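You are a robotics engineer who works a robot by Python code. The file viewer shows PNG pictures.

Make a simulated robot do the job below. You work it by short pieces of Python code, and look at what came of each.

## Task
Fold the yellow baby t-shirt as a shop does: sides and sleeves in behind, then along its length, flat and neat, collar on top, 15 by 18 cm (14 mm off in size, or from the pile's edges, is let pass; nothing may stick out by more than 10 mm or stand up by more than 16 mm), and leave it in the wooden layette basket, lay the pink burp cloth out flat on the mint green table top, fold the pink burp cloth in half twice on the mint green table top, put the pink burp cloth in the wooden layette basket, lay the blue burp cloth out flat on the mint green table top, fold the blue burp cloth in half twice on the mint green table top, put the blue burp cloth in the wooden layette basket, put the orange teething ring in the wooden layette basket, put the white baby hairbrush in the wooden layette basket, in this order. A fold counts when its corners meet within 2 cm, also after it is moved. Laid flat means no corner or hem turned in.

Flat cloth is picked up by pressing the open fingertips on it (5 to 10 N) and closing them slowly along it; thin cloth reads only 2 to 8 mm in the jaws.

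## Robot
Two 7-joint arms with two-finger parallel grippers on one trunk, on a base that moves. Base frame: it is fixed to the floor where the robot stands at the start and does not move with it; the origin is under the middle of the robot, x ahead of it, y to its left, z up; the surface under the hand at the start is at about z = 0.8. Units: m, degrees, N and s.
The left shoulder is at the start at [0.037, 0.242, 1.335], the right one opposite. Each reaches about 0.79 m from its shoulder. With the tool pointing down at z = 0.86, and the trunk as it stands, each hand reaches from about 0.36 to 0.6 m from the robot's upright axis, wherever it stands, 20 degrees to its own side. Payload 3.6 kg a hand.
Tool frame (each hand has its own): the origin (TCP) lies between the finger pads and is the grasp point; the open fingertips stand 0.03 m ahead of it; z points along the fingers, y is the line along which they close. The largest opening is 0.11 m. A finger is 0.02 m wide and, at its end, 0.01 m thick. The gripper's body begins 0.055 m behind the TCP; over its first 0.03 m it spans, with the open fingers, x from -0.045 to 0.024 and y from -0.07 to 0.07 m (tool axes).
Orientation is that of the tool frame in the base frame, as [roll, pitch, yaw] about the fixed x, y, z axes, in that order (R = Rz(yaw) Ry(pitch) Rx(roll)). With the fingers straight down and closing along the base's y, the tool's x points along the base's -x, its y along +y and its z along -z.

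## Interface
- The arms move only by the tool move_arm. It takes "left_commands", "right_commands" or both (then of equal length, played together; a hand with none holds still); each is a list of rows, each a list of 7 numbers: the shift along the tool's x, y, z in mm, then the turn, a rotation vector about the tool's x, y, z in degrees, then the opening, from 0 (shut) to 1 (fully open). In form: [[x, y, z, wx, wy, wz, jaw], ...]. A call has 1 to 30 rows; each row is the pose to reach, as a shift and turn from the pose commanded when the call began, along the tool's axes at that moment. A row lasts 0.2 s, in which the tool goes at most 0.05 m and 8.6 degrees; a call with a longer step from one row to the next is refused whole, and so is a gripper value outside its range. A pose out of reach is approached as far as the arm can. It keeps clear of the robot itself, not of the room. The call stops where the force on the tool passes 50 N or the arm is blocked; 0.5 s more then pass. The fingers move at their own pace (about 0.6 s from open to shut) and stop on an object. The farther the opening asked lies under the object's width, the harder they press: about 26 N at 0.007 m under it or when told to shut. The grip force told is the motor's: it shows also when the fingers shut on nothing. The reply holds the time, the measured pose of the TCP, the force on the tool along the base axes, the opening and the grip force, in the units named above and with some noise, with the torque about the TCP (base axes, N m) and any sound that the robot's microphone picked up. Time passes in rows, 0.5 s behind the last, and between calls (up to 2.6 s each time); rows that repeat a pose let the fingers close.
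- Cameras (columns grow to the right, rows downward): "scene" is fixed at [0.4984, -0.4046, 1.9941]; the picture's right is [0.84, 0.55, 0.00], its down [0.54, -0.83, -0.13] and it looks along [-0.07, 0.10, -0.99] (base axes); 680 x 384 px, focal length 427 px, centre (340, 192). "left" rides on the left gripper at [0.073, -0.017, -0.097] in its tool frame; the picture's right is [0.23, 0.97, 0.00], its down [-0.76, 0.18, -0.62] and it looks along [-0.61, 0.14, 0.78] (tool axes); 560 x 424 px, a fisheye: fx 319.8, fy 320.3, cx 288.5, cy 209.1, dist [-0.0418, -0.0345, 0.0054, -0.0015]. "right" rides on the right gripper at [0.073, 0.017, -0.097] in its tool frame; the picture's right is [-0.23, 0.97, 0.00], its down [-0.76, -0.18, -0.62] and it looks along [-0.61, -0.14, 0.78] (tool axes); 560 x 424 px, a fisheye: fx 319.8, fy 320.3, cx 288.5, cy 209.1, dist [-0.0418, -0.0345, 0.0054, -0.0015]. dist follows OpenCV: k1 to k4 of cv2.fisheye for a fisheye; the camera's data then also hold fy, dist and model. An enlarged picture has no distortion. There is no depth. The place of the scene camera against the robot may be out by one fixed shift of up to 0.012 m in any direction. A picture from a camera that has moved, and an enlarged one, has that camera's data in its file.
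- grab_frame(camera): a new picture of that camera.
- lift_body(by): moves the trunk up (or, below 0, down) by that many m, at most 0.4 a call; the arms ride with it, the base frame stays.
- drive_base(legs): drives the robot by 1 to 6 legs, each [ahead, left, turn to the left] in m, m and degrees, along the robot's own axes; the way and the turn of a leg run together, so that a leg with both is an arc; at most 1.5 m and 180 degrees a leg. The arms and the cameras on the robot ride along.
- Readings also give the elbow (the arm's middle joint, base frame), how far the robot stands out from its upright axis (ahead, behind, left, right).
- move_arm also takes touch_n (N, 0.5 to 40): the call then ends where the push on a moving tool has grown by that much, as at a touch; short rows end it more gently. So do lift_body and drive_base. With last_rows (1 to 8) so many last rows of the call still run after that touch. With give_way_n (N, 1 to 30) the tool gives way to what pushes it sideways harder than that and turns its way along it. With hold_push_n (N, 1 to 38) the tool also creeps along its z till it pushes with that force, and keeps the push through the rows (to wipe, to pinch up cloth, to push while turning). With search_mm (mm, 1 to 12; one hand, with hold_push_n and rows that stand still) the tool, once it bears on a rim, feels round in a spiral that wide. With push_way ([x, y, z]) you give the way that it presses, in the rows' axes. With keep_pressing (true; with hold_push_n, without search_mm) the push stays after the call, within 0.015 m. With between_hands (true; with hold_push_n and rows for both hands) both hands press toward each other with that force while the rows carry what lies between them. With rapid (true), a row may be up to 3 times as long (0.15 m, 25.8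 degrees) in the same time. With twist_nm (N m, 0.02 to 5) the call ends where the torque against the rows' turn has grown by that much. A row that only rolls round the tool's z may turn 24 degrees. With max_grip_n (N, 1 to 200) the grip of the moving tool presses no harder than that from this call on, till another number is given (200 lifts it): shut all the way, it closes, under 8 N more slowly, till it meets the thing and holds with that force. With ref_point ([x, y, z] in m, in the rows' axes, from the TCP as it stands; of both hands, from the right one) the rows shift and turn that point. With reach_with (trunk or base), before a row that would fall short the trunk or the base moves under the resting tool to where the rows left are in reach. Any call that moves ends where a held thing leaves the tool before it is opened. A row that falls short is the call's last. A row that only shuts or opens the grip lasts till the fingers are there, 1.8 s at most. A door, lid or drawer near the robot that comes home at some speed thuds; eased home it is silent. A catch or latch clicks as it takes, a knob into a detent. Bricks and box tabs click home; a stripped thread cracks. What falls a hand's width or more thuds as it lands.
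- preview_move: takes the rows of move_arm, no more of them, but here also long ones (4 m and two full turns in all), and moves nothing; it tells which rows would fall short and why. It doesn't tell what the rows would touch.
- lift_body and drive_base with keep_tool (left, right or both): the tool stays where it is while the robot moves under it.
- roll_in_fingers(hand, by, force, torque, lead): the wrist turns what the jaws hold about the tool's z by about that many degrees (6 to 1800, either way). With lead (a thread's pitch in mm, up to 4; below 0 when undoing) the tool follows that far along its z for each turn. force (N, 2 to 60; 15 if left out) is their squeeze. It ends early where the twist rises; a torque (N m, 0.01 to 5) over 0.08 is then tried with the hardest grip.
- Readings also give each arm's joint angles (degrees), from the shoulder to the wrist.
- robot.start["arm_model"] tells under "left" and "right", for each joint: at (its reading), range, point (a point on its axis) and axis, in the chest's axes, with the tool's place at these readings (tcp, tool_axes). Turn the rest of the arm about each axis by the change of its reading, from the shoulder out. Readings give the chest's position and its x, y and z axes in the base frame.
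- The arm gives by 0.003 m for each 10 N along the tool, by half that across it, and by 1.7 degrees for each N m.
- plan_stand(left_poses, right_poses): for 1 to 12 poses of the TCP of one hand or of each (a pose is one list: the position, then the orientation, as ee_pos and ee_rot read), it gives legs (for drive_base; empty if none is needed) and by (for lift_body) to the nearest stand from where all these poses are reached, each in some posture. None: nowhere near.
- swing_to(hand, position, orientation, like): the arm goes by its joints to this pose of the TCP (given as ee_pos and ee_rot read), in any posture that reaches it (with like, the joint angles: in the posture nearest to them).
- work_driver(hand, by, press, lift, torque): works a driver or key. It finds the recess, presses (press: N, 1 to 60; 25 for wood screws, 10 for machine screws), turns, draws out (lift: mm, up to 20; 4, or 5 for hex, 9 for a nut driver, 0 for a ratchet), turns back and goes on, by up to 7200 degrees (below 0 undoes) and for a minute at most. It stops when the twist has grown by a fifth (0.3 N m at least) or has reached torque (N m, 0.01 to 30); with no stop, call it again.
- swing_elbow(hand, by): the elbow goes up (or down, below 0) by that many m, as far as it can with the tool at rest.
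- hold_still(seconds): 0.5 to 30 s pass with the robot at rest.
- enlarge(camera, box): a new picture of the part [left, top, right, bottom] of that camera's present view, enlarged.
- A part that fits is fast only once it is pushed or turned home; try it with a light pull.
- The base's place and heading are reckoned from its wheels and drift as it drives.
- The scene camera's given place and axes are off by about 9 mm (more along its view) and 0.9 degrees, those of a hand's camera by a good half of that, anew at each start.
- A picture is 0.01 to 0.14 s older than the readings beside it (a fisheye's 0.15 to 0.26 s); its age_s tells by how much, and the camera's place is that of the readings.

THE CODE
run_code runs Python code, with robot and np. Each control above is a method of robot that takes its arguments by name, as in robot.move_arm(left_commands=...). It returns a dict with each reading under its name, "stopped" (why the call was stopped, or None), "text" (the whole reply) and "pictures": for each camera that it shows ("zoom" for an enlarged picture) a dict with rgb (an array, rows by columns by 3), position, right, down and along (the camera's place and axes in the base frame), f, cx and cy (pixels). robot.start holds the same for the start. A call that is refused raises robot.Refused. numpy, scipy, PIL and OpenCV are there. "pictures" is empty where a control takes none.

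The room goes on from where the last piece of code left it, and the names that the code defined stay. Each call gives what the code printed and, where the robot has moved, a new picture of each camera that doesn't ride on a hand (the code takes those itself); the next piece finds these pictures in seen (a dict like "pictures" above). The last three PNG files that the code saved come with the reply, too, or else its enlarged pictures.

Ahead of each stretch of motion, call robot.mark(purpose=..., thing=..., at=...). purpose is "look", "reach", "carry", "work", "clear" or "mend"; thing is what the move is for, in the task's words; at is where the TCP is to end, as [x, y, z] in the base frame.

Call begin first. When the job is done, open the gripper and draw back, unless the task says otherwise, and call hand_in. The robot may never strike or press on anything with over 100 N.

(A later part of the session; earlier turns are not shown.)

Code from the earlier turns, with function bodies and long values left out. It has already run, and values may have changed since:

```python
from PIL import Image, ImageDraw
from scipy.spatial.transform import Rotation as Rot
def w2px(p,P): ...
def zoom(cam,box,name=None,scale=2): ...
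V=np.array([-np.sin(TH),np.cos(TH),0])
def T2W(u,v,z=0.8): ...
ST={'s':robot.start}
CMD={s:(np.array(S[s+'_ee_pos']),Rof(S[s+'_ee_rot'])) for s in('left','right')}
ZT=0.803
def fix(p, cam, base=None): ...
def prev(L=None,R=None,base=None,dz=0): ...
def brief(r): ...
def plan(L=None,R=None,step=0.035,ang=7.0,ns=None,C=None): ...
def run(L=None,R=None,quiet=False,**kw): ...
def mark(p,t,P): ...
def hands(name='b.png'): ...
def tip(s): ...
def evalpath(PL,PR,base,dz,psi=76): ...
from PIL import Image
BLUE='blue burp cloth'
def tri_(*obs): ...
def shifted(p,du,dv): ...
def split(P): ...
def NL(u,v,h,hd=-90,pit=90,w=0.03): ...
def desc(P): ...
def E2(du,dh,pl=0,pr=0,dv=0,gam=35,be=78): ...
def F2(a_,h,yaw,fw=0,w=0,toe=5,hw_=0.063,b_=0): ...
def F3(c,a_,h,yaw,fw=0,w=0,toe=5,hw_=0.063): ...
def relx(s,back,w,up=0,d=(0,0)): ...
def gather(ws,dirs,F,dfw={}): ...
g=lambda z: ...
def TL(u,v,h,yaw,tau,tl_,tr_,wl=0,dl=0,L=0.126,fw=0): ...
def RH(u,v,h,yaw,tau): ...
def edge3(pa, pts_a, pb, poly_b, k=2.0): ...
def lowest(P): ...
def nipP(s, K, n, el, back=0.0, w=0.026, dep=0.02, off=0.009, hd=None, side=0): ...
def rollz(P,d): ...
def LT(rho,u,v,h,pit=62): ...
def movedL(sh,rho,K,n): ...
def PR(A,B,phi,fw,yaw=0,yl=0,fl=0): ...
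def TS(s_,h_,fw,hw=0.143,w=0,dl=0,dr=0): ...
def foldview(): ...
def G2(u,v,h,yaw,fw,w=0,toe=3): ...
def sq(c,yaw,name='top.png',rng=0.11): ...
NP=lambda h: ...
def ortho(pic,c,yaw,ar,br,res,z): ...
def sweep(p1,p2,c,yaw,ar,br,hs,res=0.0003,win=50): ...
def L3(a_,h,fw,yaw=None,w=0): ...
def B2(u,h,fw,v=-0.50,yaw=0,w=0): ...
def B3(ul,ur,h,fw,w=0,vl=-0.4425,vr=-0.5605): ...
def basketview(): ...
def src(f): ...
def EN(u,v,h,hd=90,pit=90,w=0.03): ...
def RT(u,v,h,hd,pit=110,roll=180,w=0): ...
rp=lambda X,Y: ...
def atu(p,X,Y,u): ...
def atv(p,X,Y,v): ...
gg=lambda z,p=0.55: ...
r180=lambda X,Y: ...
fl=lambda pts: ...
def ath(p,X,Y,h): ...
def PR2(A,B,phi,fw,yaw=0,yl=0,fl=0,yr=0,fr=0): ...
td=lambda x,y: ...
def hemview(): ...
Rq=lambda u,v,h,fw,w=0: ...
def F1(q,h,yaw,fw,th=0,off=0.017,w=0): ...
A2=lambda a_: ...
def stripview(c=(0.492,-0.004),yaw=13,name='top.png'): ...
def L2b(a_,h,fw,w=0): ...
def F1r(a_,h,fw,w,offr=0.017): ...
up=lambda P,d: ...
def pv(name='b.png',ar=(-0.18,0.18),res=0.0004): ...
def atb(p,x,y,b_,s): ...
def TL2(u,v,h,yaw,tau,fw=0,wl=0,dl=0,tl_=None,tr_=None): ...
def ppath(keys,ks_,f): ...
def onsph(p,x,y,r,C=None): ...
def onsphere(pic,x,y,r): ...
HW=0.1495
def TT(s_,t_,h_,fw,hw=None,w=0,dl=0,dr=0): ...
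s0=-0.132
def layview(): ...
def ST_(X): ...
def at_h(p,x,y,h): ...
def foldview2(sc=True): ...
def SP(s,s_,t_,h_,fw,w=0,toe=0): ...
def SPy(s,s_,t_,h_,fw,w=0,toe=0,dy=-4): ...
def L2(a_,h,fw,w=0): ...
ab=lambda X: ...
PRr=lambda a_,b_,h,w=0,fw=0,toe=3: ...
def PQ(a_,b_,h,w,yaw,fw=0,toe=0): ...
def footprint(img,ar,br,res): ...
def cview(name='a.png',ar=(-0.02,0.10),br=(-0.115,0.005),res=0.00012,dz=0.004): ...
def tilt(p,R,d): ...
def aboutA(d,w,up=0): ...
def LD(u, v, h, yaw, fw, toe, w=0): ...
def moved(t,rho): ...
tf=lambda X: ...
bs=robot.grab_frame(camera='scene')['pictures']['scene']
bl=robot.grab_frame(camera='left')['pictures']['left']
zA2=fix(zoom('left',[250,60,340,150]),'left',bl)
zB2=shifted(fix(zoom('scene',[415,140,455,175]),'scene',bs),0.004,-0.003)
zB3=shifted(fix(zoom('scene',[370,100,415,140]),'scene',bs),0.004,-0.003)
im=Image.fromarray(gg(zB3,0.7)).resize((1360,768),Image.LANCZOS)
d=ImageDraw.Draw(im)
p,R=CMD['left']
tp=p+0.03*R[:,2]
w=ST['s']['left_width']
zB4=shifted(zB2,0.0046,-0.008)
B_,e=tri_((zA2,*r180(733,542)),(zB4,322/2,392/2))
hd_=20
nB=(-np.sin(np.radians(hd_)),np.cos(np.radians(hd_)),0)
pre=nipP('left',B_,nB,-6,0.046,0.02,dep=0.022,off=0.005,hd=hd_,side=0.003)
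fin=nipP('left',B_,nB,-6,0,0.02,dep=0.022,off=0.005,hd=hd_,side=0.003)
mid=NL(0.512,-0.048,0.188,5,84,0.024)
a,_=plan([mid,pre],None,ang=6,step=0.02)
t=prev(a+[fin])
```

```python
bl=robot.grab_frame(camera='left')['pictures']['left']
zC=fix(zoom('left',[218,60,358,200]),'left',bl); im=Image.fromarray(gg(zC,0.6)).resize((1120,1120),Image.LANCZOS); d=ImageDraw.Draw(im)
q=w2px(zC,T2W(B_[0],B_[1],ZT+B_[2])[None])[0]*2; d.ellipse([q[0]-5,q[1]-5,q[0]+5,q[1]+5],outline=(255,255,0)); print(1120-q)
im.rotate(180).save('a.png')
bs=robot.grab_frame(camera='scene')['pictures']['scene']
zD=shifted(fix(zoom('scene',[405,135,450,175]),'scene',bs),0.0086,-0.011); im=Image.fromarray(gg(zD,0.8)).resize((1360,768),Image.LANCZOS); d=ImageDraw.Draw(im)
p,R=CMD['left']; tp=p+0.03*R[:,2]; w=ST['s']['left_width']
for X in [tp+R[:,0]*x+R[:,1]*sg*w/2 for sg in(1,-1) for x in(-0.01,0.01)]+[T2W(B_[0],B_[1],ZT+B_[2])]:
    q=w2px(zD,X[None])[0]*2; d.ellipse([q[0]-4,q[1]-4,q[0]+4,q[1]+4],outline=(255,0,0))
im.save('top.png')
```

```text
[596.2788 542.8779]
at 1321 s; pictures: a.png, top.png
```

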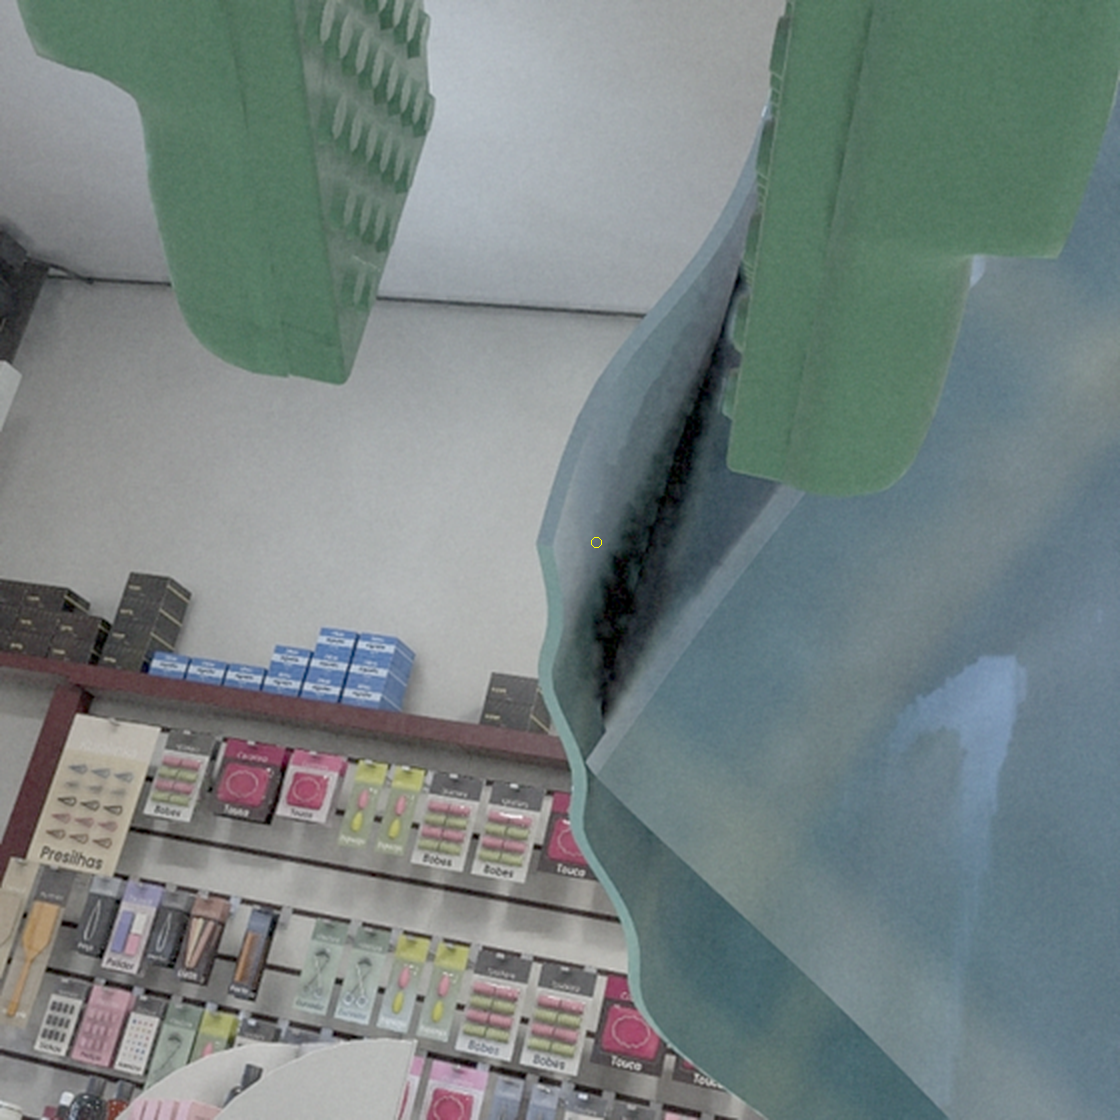

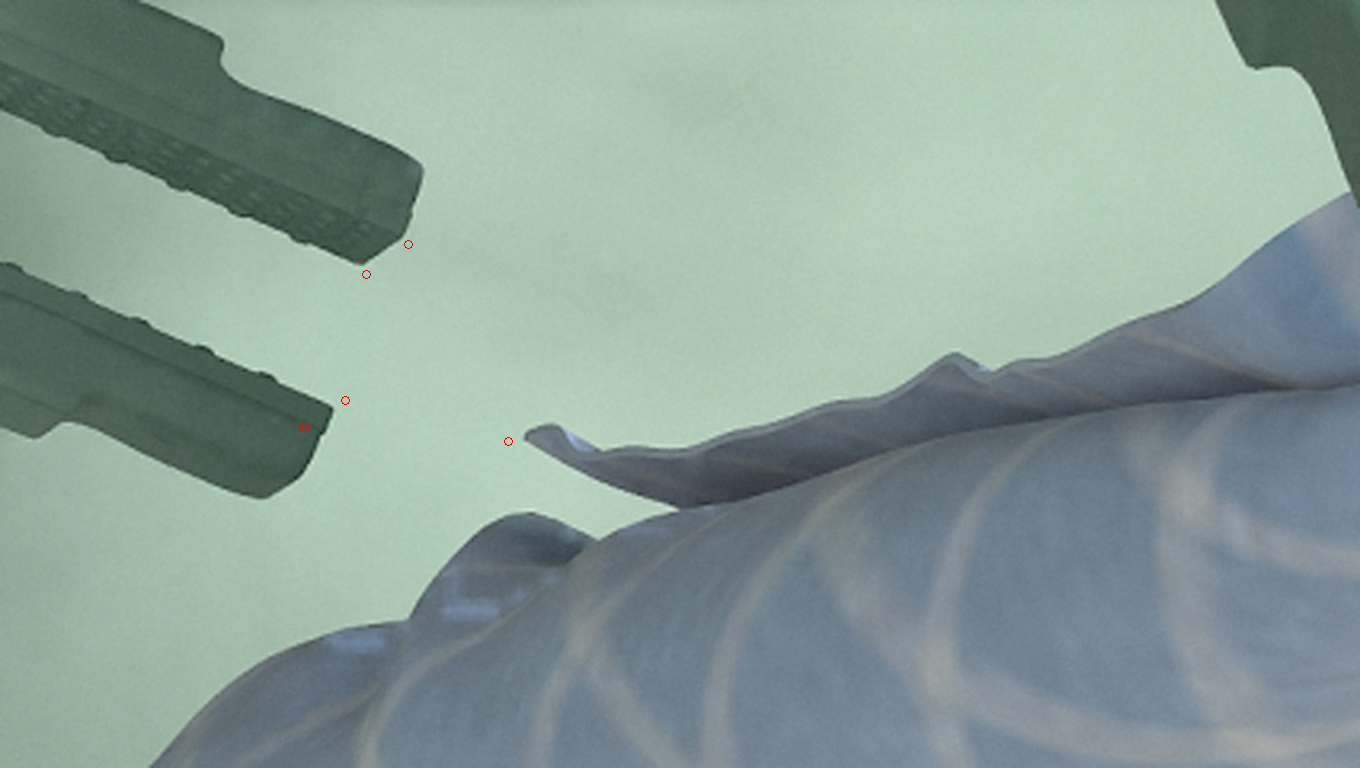

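```python
p,R=CMD['left']; tp=p+0.03*R[:,2]; tf=lambda X:np.round(R.T@(T2W(X[0],X[1],ZT+X[2])-tp),4).tolist()
zD2=shifted(zD,0.0003,0.0012)
B1,e=tri_((zC,*r180(545,545)),(zD2,523/2,437/2)); print('B',B1,tf(B1),e); B1b,e=tri_((zC,*r180(545,545)),(zA2,*r180(733,542))); print('B two',B1b,tf(B1b),e)
D1,e=tri_((zC,*r180(588,768)),(zA2,*r180(497,645))); print('D',tf(D1),e)
for X,e in edge3(zC,fl([(555,610),(547,670),(575,760)]),zD2,[(523,437),(560,460),(620,487),(680,507),(760,530)]): print('B low hem',tf(X),e)
for X,e in edge3(zC,fl([(565,450),(605,375),(680,280)]),zD2,[(523,437),(555,425),(605,449),(690,449),(760,425)]): print('B up hem',tf(X),e)
for X,e in edge3(zC,fl([(680,860),(780,955),(900,1070)]),zA2,fl([(497,645),(560,692),(640,752),(730,797),(800,880),(900,990),(1030,1110)])): print('D low hem',tf(X),e)
print(R[:,1]@V)
```

```text
B [ 0.5655 -0.0461  0.1777] [0.0055, -0.0001, 0.0258] 0.0006
B two [ 0.5579 -0.0491  0.1758] [0.0082, -0.0003, 0.0179] 0.0005
D [0.0083, -0.0042, 0.0546] 0.002
B low hem [0.0077, -0.0006, 0.0306] 1
B low hem [0.0089, -0.0002, 0.0384] 1
B low hem [0.0089, -0.0023, 0.059] 32
B up hem [-0.0106, 0.0027, 0.0429] 1
B up hem [-0.0165, 0.0008, 0.0416] 1
B up hem [-0.0191, -0.0048, 0.0275] 0
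D low hem [0.026, -0.0128, 0.0194] 2
D low hem [0.0313, -0.0203, 0.0172] 2
D low hem [0.0348, -0.0283, 0.0221] 48
0.9390342753528131
at 1321 s; pictures: none, as the robot has not moved
```

```python
fin=(p+R@np.array([0.0005,0.0035,0.046]),R,0.018/0.11)
a,_=plan([fin],None,ns=[3]); t=prev(a); print(t)
if t.startswith('every'):
    run(a); bl=robot.grab_frame(camera='left')['pictures']['left']
    zE=fix(zoom('left',[218,80,358,220]),'left',bl); Image.fromarray(gg(zE,0.6)).resize((1120,1120),Image.LANCZOS).rotate(180).save('a.png')
    bs=robot.grab_frame(camera='scene')['pictures']['scene']
    zF=shifted(fix(zoom('scene',[405,135,450,175]),'scene',bs),0.0089,-0.0098); Image.fromarray(gg(zF,0.8)).resize((1360,768),Image.LANCZOS).save('top.png')
```

```text
every row is in reach
t 1322.3 stopped: None
 left: tip uvh [ 0.5842 -0.0356  0.1801] F [0.3, 0.9, -0.5] w 0.0182 g 0.1 q [ 33  -8 -51  86 -36 -92  98] elbow [0.21 0.11 0.95]
 right: tip uvh [ 0.6179 -0.0518  0.4835] F [-3.4, -0.5, -1.3] w 0.0019 g 26.2 q [  88  -10  -79   70   14 -134  -56] elbow [ 0.36 -0.22  1.17]
 base [-0.005 -0.062] 0.1 chest z 1.2156
  ["left joints allow a turn about the tool's z of: [350.0, -30.0]"]
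at 1324 s; pictures: scene, a.png, top.png
```

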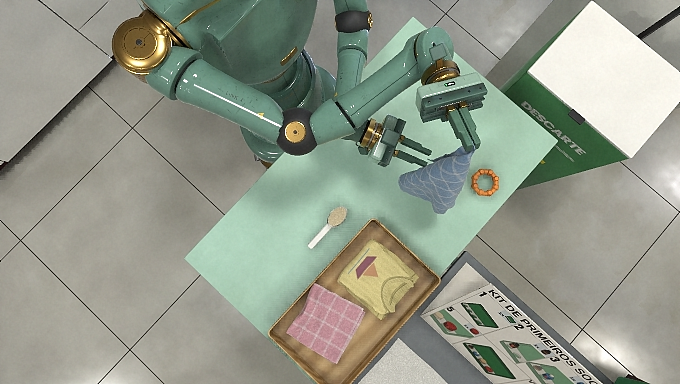

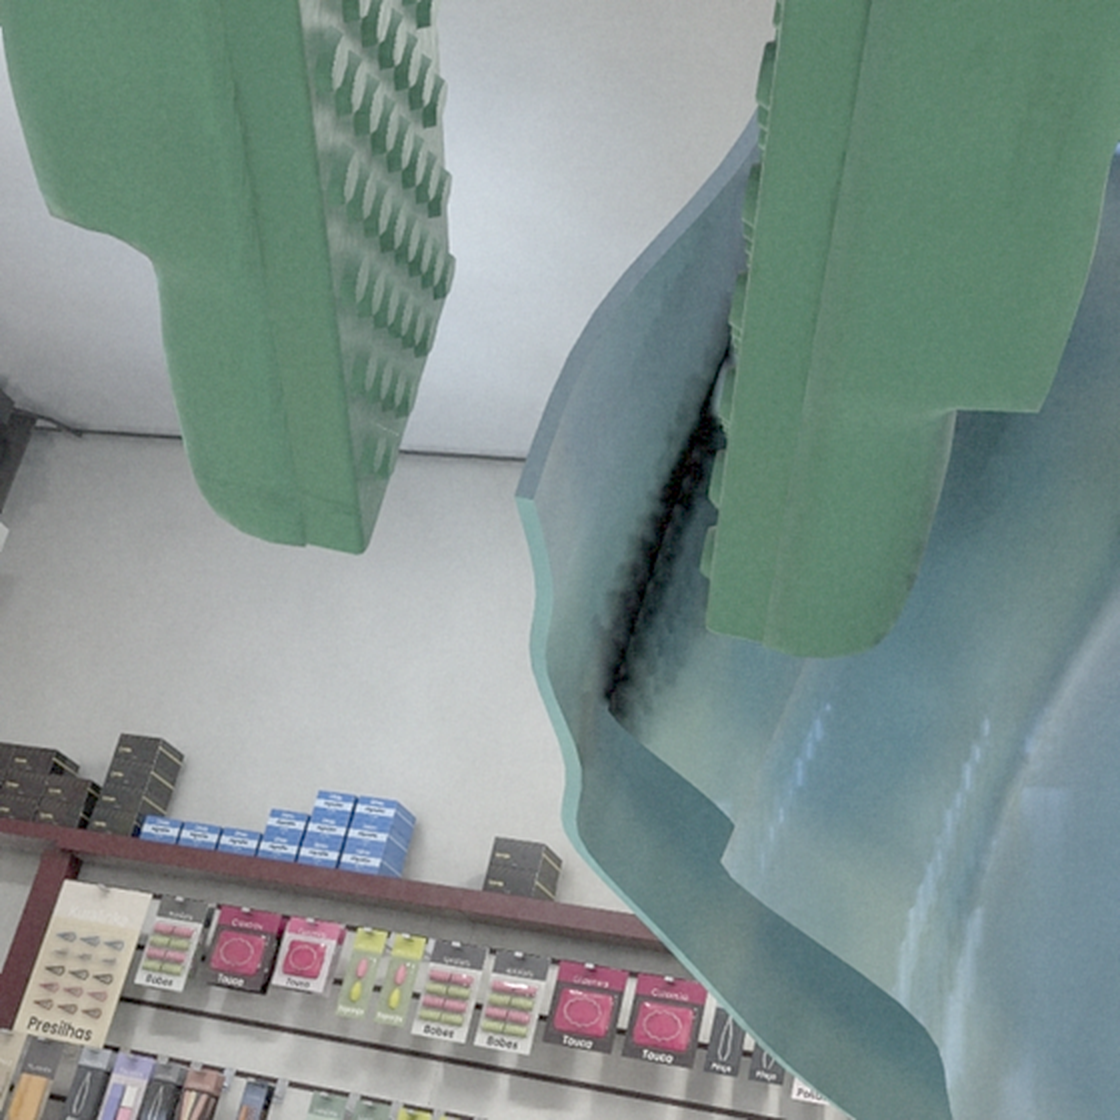

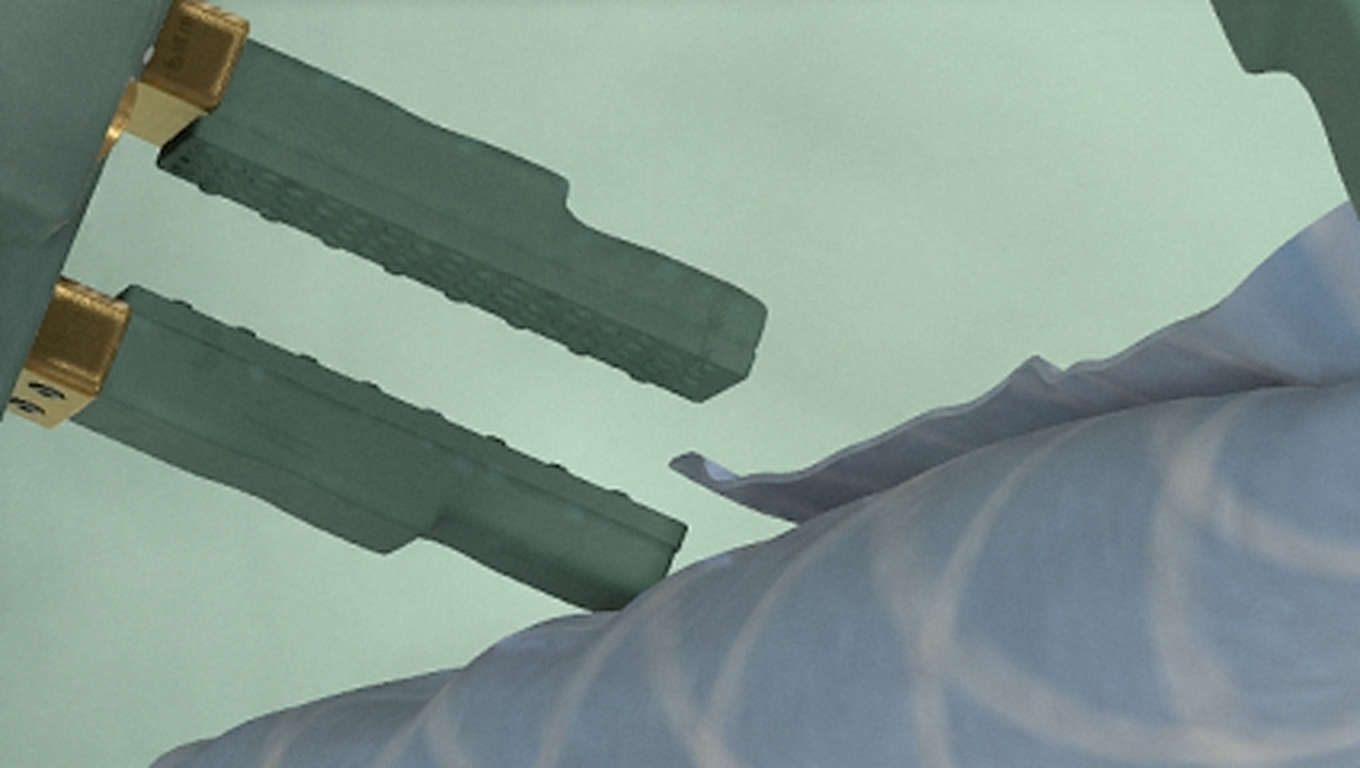

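```python
p,R=CMD['left']
a=[(p+R@np.array([0,-0.005,0.0]),R,0.018/0.11),(p+R@np.array([0,-0.010,0.001]),R,0.028/0.11),(p+R@np.array([0,-0.015,0.002]),R,0.038/0.11),(p+R@np.array([0,-0.016,0.003]),R,0.046/0.11)]
t=prev(a); print(t)
if t.startswith('every'): run(a)
```

```text
every row is in reach
t 1326.3 stopped: None
 left: tip uvh [ 0.5918 -0.0501  0.18  ] F [0.0, 0.9, -0.7] w 0.0457 g 0.0 q [ 34 -10 -51  81 -37 -92  99] elbow [0.21 0.1  0.95]
 right: tip uvh [ 0.6179 -0.0518  0.4835] F [-3.4, -0.4, -0.8] w 0.0019 g 26.6 q [  88  -10  -79   70   14 -134  -56] elbow [ 0.36 -0.22  1.17]
 base [-0.005 -0.062] 0.1 chest z 1.2156
  ["left joints allow a turn about the tool's z of: [340.0, -20.0]"]
at 1326 s; pictures: scene
```

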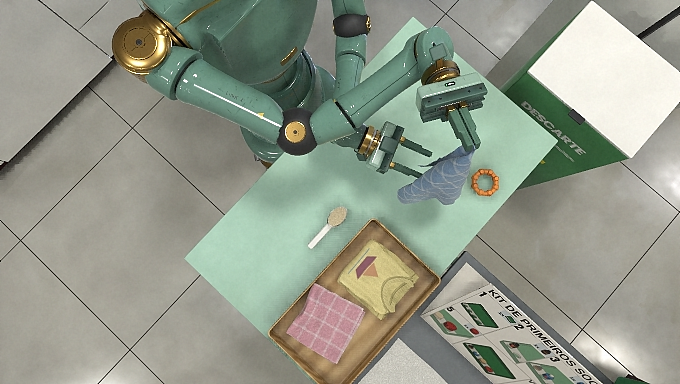

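```python
def lookL(box=(198,60,378,240)):
    global zE,zF
    bl=robot.grab_frame(camera='left')['pictures']['left']
    zE=fix(zoom('left',box),'left',bl); Image.fromarray(gg(zE,0.6)).resize((1120,1120),Image.LANCZOS).rotate(180).save('a.png')
    bs=robot.grab_frame(camera='scene')['pictures']['scene']
    zF=shifted(fix(zoom('scene',[405,135,455,180]),'scene',bs),0.0089,-0.0098); Image.fromarray(gg(zF,0.8)).resize((1360,768),Image.LANCZOS).save('top.png')
lookL()
```

```text
at 1328 s; pictures: a.png, top.png
```

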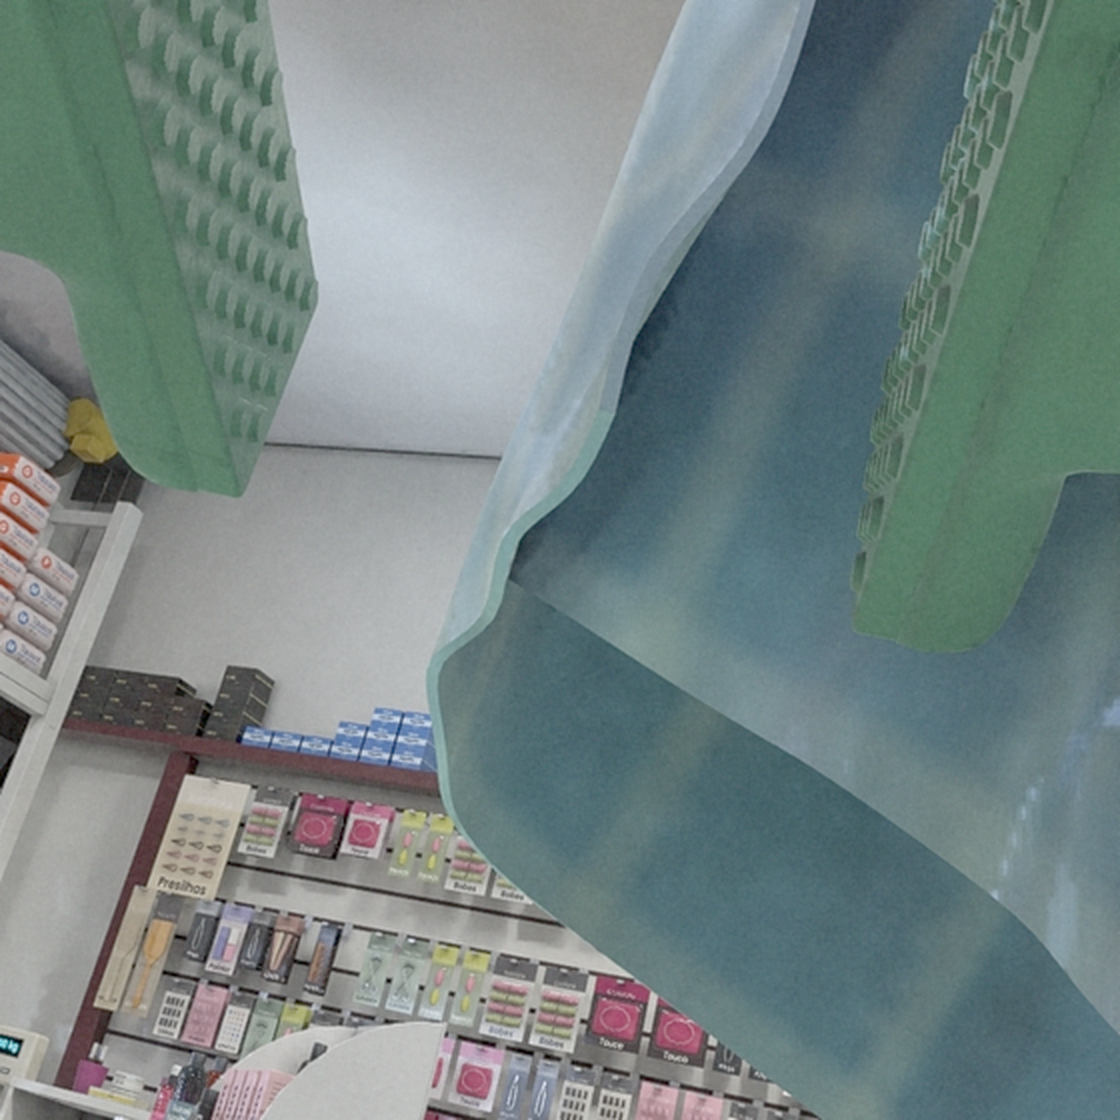

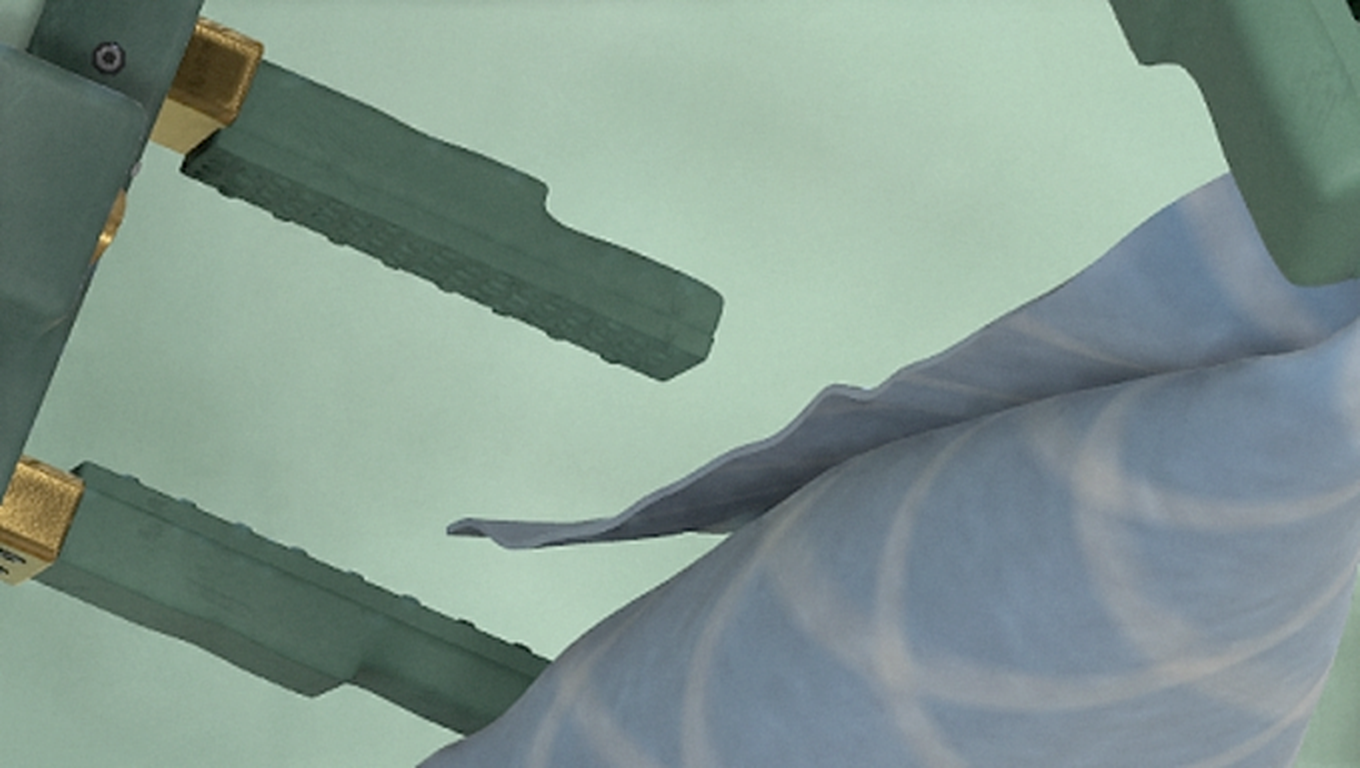

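```python
p,R=CMD['left']; tp=p+0.03*R[:,2]
B1,e=tri_((zE,*r180(607,413)),(zF,447/2,531/2)); Kt=np.array(tf(B1)); print(Kt,e)
print([(tf(X),e) for X,e in edge3(zE,fl([(575,478),(520,528)]),zF,[(447,531),(560,540),(660,535),(730,533)])],[(tf(X),e) for X,e in edge3(zE,fl([(620,340),(660,260)]),zF,[(447,531),(468,519),(530,522),(615,517),(660,488)])])
if e<0.003 and -0.03<Kt[2]<-0.012:
    dz_=np.clip(0.022+Kt[2],-0.004,0.006); dx_=np.clip(Kt[0]-0.005,-0.004,0.004); dy_=Kt[1]-0.003
    p2=p+R@np.array([dx_,dy_,dz_]); print(dx_,dy_,dz_)
    run([(p2,R,0.028/0.11),(p2,R,0.010/0.11),(p2,R,0),(p2,R,0)]); lookL((218,80,358,220))
```

```text
[ 0.0081 -0.0064 -0.0218] 0.0022
[([-0.0001, -0.0003, 0.0011], 1), ([0.001, 0.0038, 0.0103], 0)] [([-0.0095, -0.0027, -0.005], 0), ([-0.0174, -0.0037, -0.0062], 1)]
0.0030999999999999995 -0.0094 0.0001999999999999988
t 1334.1 stopped: None
 left: tip uvh [ 0.595  -0.059   0.1769] F [0.3, 0.8, -0.8] w 0.002 g 8.6 q [ 35 -12 -51  78 -38 -91 100] elbow [0.22 0.09 0.96]
 right: tip uvh [ 0.6178 -0.0519  0.4835] F [-3.5, -0.6, -0.9] w 0.0019 g 26.7 q [  88  -10  -79   70   14 -134  -56] elbow [ 0.36 -0.22  1.17]
 base [-0.005 -0.062] 0.1 chest z 1.2156
  ["left joints allow a turn about the tool's z of: [340.0, -10.0]"]
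at 1334 s; pictures: scene, a.png, top.png
```

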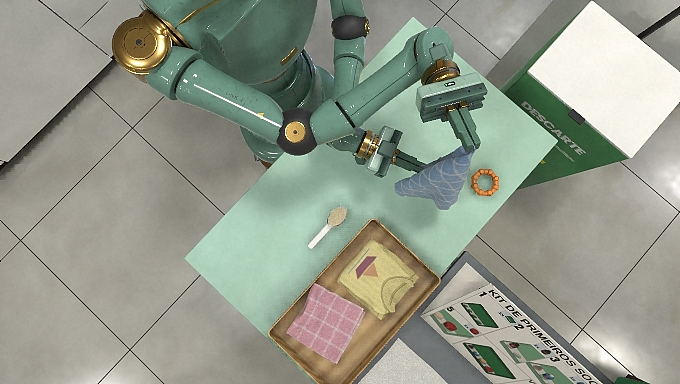

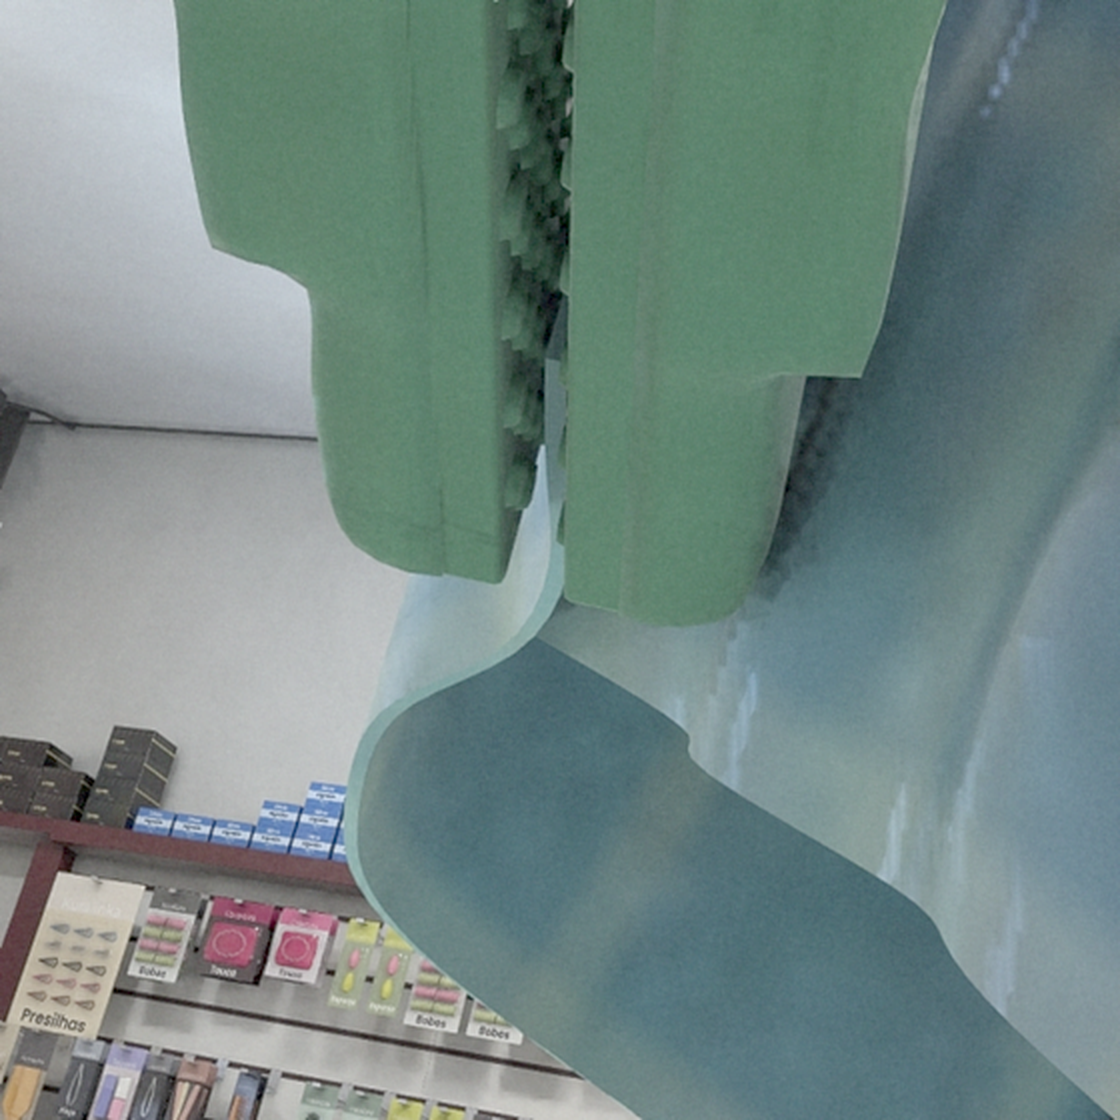

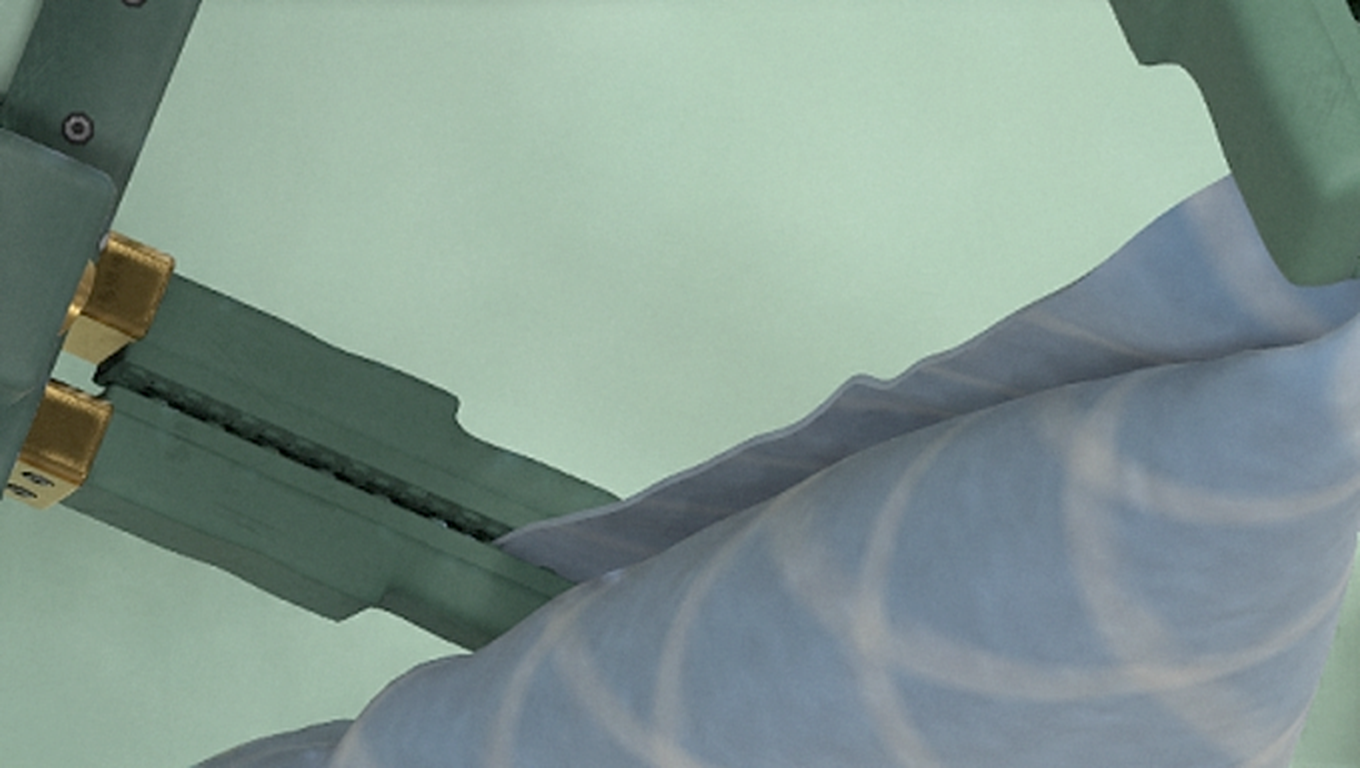

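```python
print(ST['s']['text'][:1500])
PSI_=12; e1=np.array([np.cos(np.radians(PSI_)),np.sin(np.radians(PSI_))]); e2=np.array([-e1[1],e1[0]]); far=np.array([0.547,0.011])
P=[PR2((0.61,0.011,0.24),(0.615,-0.119,0.48),-62,82,0,yr=-14,fr=14),PR2((0.605,0.06,0.32),(0.62,-0.17,0.465),-33,64,2,yr=-4,fr=4),PR2((0.565,0.115,0.35),(0.605,-0.17,0.385),-8,38,8),TS(-0.03,0.345,20,0.148),TS(-0.11,0.335,10,0.149),TS(-0.145,0.325,5,0.1495),TS(-0.155,0.32,4,0.1495)]
a,b=plan(*split(P[:4]),ang=6.5,step=0.025); t=prev(a,b); e=evalpath(a,b,None,0); print(len(a),t,e)
print([td(x,y) for x,y in zip(a,b)], np.linalg.norm(tip('left')-tip('right')))
mx=[max(np.degrees(np.linalg.norm(Rot.from_matrix(CMD[s][1].T@x[1]).as_rotvec())) for x in (a if s=='left' else b)) for s in('left','right')]; print(mx)
```

```text
clock: 1334.1
left_ee_pos: [0.5478, -0.1619, 0.983]
left_ee_rot: [-179.5, 84.1, -168.9]
left_ft_force: [0.3, 0.8, -0.8]
left_mean force: [0.26, 0.75, -0.79]
left_ft_torque: [0.01, -0.1, -0.1]
left_width: 0.002
left_gripper_force: 8.6
left_joint angles: [35.0, -12.0, -50.8, 78.3, -38.1, -91.4, 100.5]
left_elbow: [0.2289, 0.056, 0.9569]
right_ee_pos: [0.5795, -0.1346, 1.2763]
right_ee_rot: [0.9, -70.1, 138.0]
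right_ft_force: [-3.5, -0.6, -0.9]
right_mean force: [-3.55, -0.53, -0.93]
right_ft_torque: [-0.07, 0.12, 0.37]
right_width: 0.0019
right_gripper_force: 26.7
right_joint angles: [88.4, -10.5, -78.9, 70.2, 13.5, -133.9, -56.5]
right_elbow: [0.317, -0.274, 1.174]
left joints allow a turn about the tool's z of: [340.0, -10.0]
trunk travel left (down, up): [-0.329, 0.435]
robot x, y, heading: [-0.015, -0.0604, -9.4]
stands out: [0.63, 0.33, 0.3, 0.3]
chest position: [0.0289, -0.0668, 1.2156]
chest axes: [[0.9785, -0.1653, -0.1232], [0.1665, 0.986, 0.0], [0.1215, -0.0205, 0.9924]]
23 every row is in reach (17, np.float64(0.071), 76, np.float64(0.151))
[0.298, 0.289, 0.283, 0.278, 0.275, 0.273, 0.274, 0.269, 0.266, 0.265, 0.266, 0.268, 0.273, 0.272, 0.272, 0.275, 0.278, 0.283, 0.29, 0.291, 0.292, 0.294, 0.296] 0.30752169605937846
[np.float64(110.93809994656625), np.float64(109.82938250047329)]
at 1334 s; pictures: scene
```

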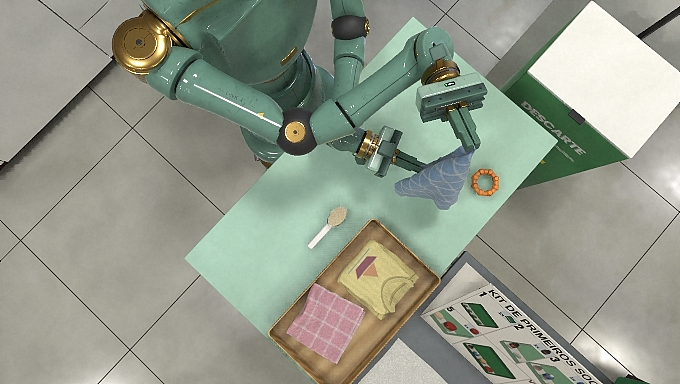

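```python
a,b=plan(*split(P[:4]),ang=6.5,step=0.025)
C2={'left':a[-1][:2],'right':b[-1][:2]}
a2,b2=plan(*split([TS(-0.09,0.337,12,0.149),TS(-0.135,0.326,6,0.1495),TS(-0.155,0.318,4,0.1495)]),ns=[3,2,2],C=C2)
a+=a2; b+=b2; t=prev(a,b); e=evalpath(a,b,None,0); print(len(a),t,e)
if t.startswith('every') and e[1]>0.015:
    mark('carry',BLUE,a[-1][0]); run(a,b)
```

```text
30 every row is in reach (15, np.float64(0.071), 76, np.float64(0.131))
t 1341.5 stopped: None
 left: tip uvh [0.3647 0.1264 0.3126] F [0.2, 0.3, -0.1] w 0.002 g 8.1 q [ 111   49  -80  127  150 -126   46] elbow [0.28 0.4  1.27]
 right: tip uvh [ 0.4262 -0.1662  0.3145] F [-1.5, 0.0, 1.0] w 0.0019 g 25.8 q [ 111   32  -83  109  143 -121   19] elbow [ 0.33 -0.44  1.28]
 base [-0.005 -0.062] 0.1 chest z 1.2144
  ["left joints allow a turn about the tool's z of: [240.0, -170.0]", "right joints allow a turn about the tool's z of: [200.0, -220.0]"]
at 1342 s; pictures: scene
```

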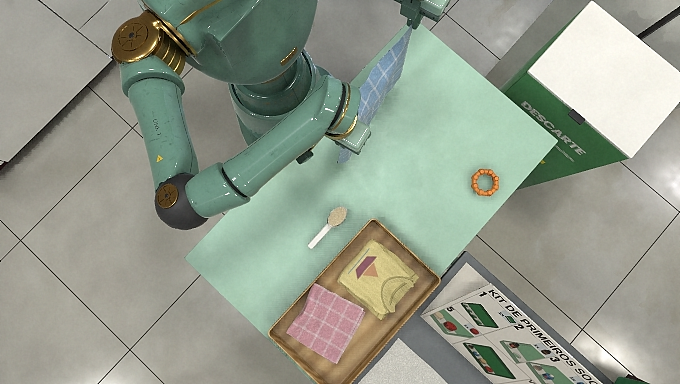

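```python
P_=hands('b.png')
zl=fix(zoom('left',[215,15,315,115]),'left',P_['left']); zr=fix(zoom('right',[260,5,360,105]),'right',P_['right'])
Image.fromarray(np.hstack([gg(zl,0.7),gg(zr,0.7)])).resize((1400,700),Image.LANCZOS).save('a.png'); z_=zoom('scene',[290,10,480,200],'top.png',1.5)
```

```text
at 1344 s; pictures: b.png, a.png, top.png
```

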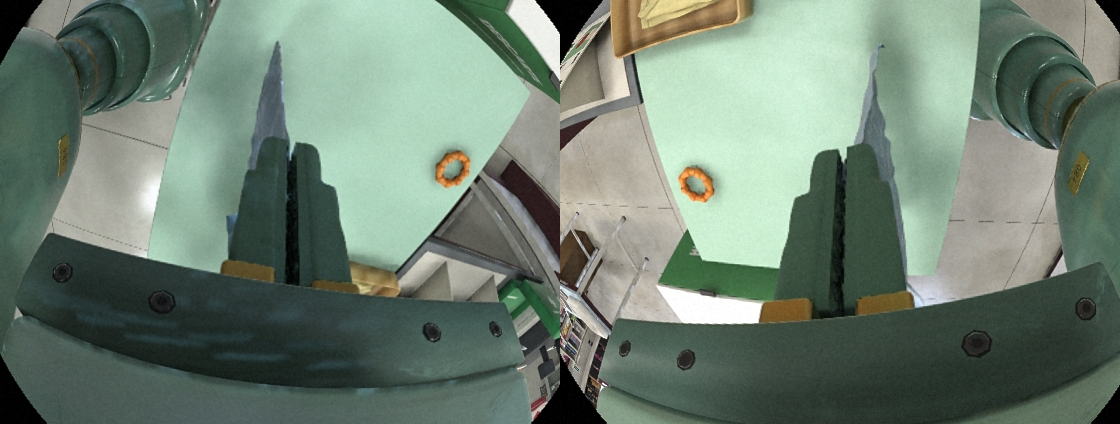

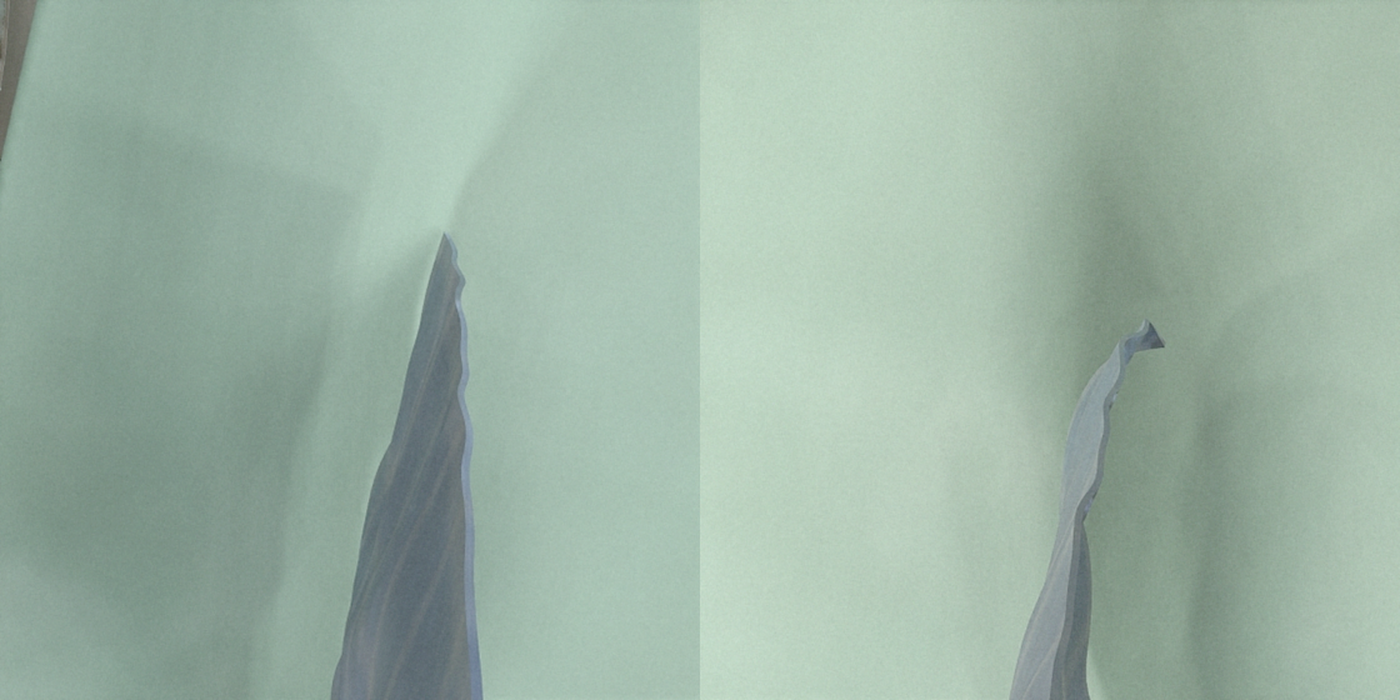

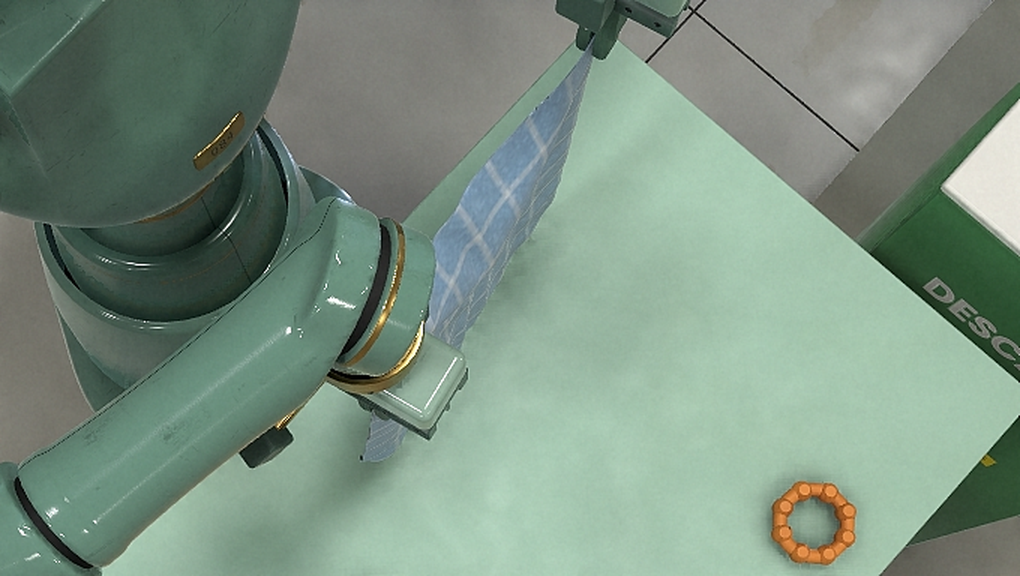

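```python
import time, linecache
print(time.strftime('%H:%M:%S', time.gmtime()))
for f in (TS,TT,SP,SPy,ST_,plan,run,prev,layview,foldview2,relx,brief,tip):
    print(src(f))
print(PSI_,far,e1,e2,HW,s0)
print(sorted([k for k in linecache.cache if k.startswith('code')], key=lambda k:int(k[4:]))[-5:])
brief()
```

```text
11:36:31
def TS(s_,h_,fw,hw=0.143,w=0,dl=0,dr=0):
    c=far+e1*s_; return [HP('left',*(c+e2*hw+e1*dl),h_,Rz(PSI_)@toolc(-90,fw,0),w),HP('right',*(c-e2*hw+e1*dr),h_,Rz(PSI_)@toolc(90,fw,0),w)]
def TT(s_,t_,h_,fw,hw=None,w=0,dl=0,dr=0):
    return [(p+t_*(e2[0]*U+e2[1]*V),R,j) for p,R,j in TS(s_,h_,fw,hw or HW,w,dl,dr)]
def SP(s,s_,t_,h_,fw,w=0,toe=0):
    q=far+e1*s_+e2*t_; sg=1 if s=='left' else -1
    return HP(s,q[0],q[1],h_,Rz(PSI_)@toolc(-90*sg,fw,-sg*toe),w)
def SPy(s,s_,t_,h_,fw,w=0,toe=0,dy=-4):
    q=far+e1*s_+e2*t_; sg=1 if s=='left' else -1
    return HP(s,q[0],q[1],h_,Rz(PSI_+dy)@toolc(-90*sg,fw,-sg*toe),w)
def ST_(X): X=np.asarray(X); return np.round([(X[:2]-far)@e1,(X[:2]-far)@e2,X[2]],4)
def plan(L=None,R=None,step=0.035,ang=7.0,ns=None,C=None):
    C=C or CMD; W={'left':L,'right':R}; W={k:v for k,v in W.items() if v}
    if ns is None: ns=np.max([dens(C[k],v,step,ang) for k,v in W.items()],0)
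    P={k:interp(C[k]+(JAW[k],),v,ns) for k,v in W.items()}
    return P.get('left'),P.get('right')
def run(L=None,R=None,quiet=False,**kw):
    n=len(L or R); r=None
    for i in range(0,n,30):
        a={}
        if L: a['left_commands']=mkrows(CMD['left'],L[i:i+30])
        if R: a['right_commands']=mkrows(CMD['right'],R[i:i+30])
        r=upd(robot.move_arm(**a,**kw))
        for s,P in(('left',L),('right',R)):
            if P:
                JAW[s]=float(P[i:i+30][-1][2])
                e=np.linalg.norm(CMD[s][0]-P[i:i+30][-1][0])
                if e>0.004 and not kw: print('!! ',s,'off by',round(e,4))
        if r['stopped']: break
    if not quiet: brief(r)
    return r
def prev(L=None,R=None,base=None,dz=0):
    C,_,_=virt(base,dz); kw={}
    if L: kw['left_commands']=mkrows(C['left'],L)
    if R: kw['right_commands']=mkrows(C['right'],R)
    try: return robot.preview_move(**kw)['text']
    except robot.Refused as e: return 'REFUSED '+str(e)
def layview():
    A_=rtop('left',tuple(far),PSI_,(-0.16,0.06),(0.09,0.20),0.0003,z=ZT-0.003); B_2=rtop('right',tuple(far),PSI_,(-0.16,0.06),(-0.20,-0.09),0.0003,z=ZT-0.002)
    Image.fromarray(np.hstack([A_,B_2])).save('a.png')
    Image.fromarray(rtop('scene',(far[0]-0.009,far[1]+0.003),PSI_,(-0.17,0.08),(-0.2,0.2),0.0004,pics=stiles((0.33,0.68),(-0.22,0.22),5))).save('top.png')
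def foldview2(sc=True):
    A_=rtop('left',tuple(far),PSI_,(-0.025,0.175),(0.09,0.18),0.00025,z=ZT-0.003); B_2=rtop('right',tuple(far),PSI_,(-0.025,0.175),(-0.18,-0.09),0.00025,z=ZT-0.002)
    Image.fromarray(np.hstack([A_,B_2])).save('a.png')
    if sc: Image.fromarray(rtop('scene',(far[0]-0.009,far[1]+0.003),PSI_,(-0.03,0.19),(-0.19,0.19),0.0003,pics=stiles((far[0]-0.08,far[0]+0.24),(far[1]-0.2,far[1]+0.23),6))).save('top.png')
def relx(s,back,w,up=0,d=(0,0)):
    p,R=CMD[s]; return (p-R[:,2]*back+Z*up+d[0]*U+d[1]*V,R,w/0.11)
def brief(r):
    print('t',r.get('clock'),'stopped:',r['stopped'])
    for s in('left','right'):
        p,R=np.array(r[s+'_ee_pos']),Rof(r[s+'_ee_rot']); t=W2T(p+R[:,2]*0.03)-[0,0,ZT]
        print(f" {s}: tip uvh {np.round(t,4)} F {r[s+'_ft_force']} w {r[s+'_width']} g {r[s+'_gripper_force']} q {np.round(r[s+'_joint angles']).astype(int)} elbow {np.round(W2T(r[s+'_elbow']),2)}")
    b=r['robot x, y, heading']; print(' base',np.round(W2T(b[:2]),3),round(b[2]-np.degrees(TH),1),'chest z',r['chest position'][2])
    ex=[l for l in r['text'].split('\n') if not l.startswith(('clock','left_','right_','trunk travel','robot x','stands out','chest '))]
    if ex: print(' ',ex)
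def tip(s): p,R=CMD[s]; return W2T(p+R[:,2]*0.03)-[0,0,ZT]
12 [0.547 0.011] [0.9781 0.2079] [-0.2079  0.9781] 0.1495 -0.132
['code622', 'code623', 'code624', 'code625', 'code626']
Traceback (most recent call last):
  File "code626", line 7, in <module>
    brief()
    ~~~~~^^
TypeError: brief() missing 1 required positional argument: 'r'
at 1344 s; pictures: none, as the robot has not moved
```

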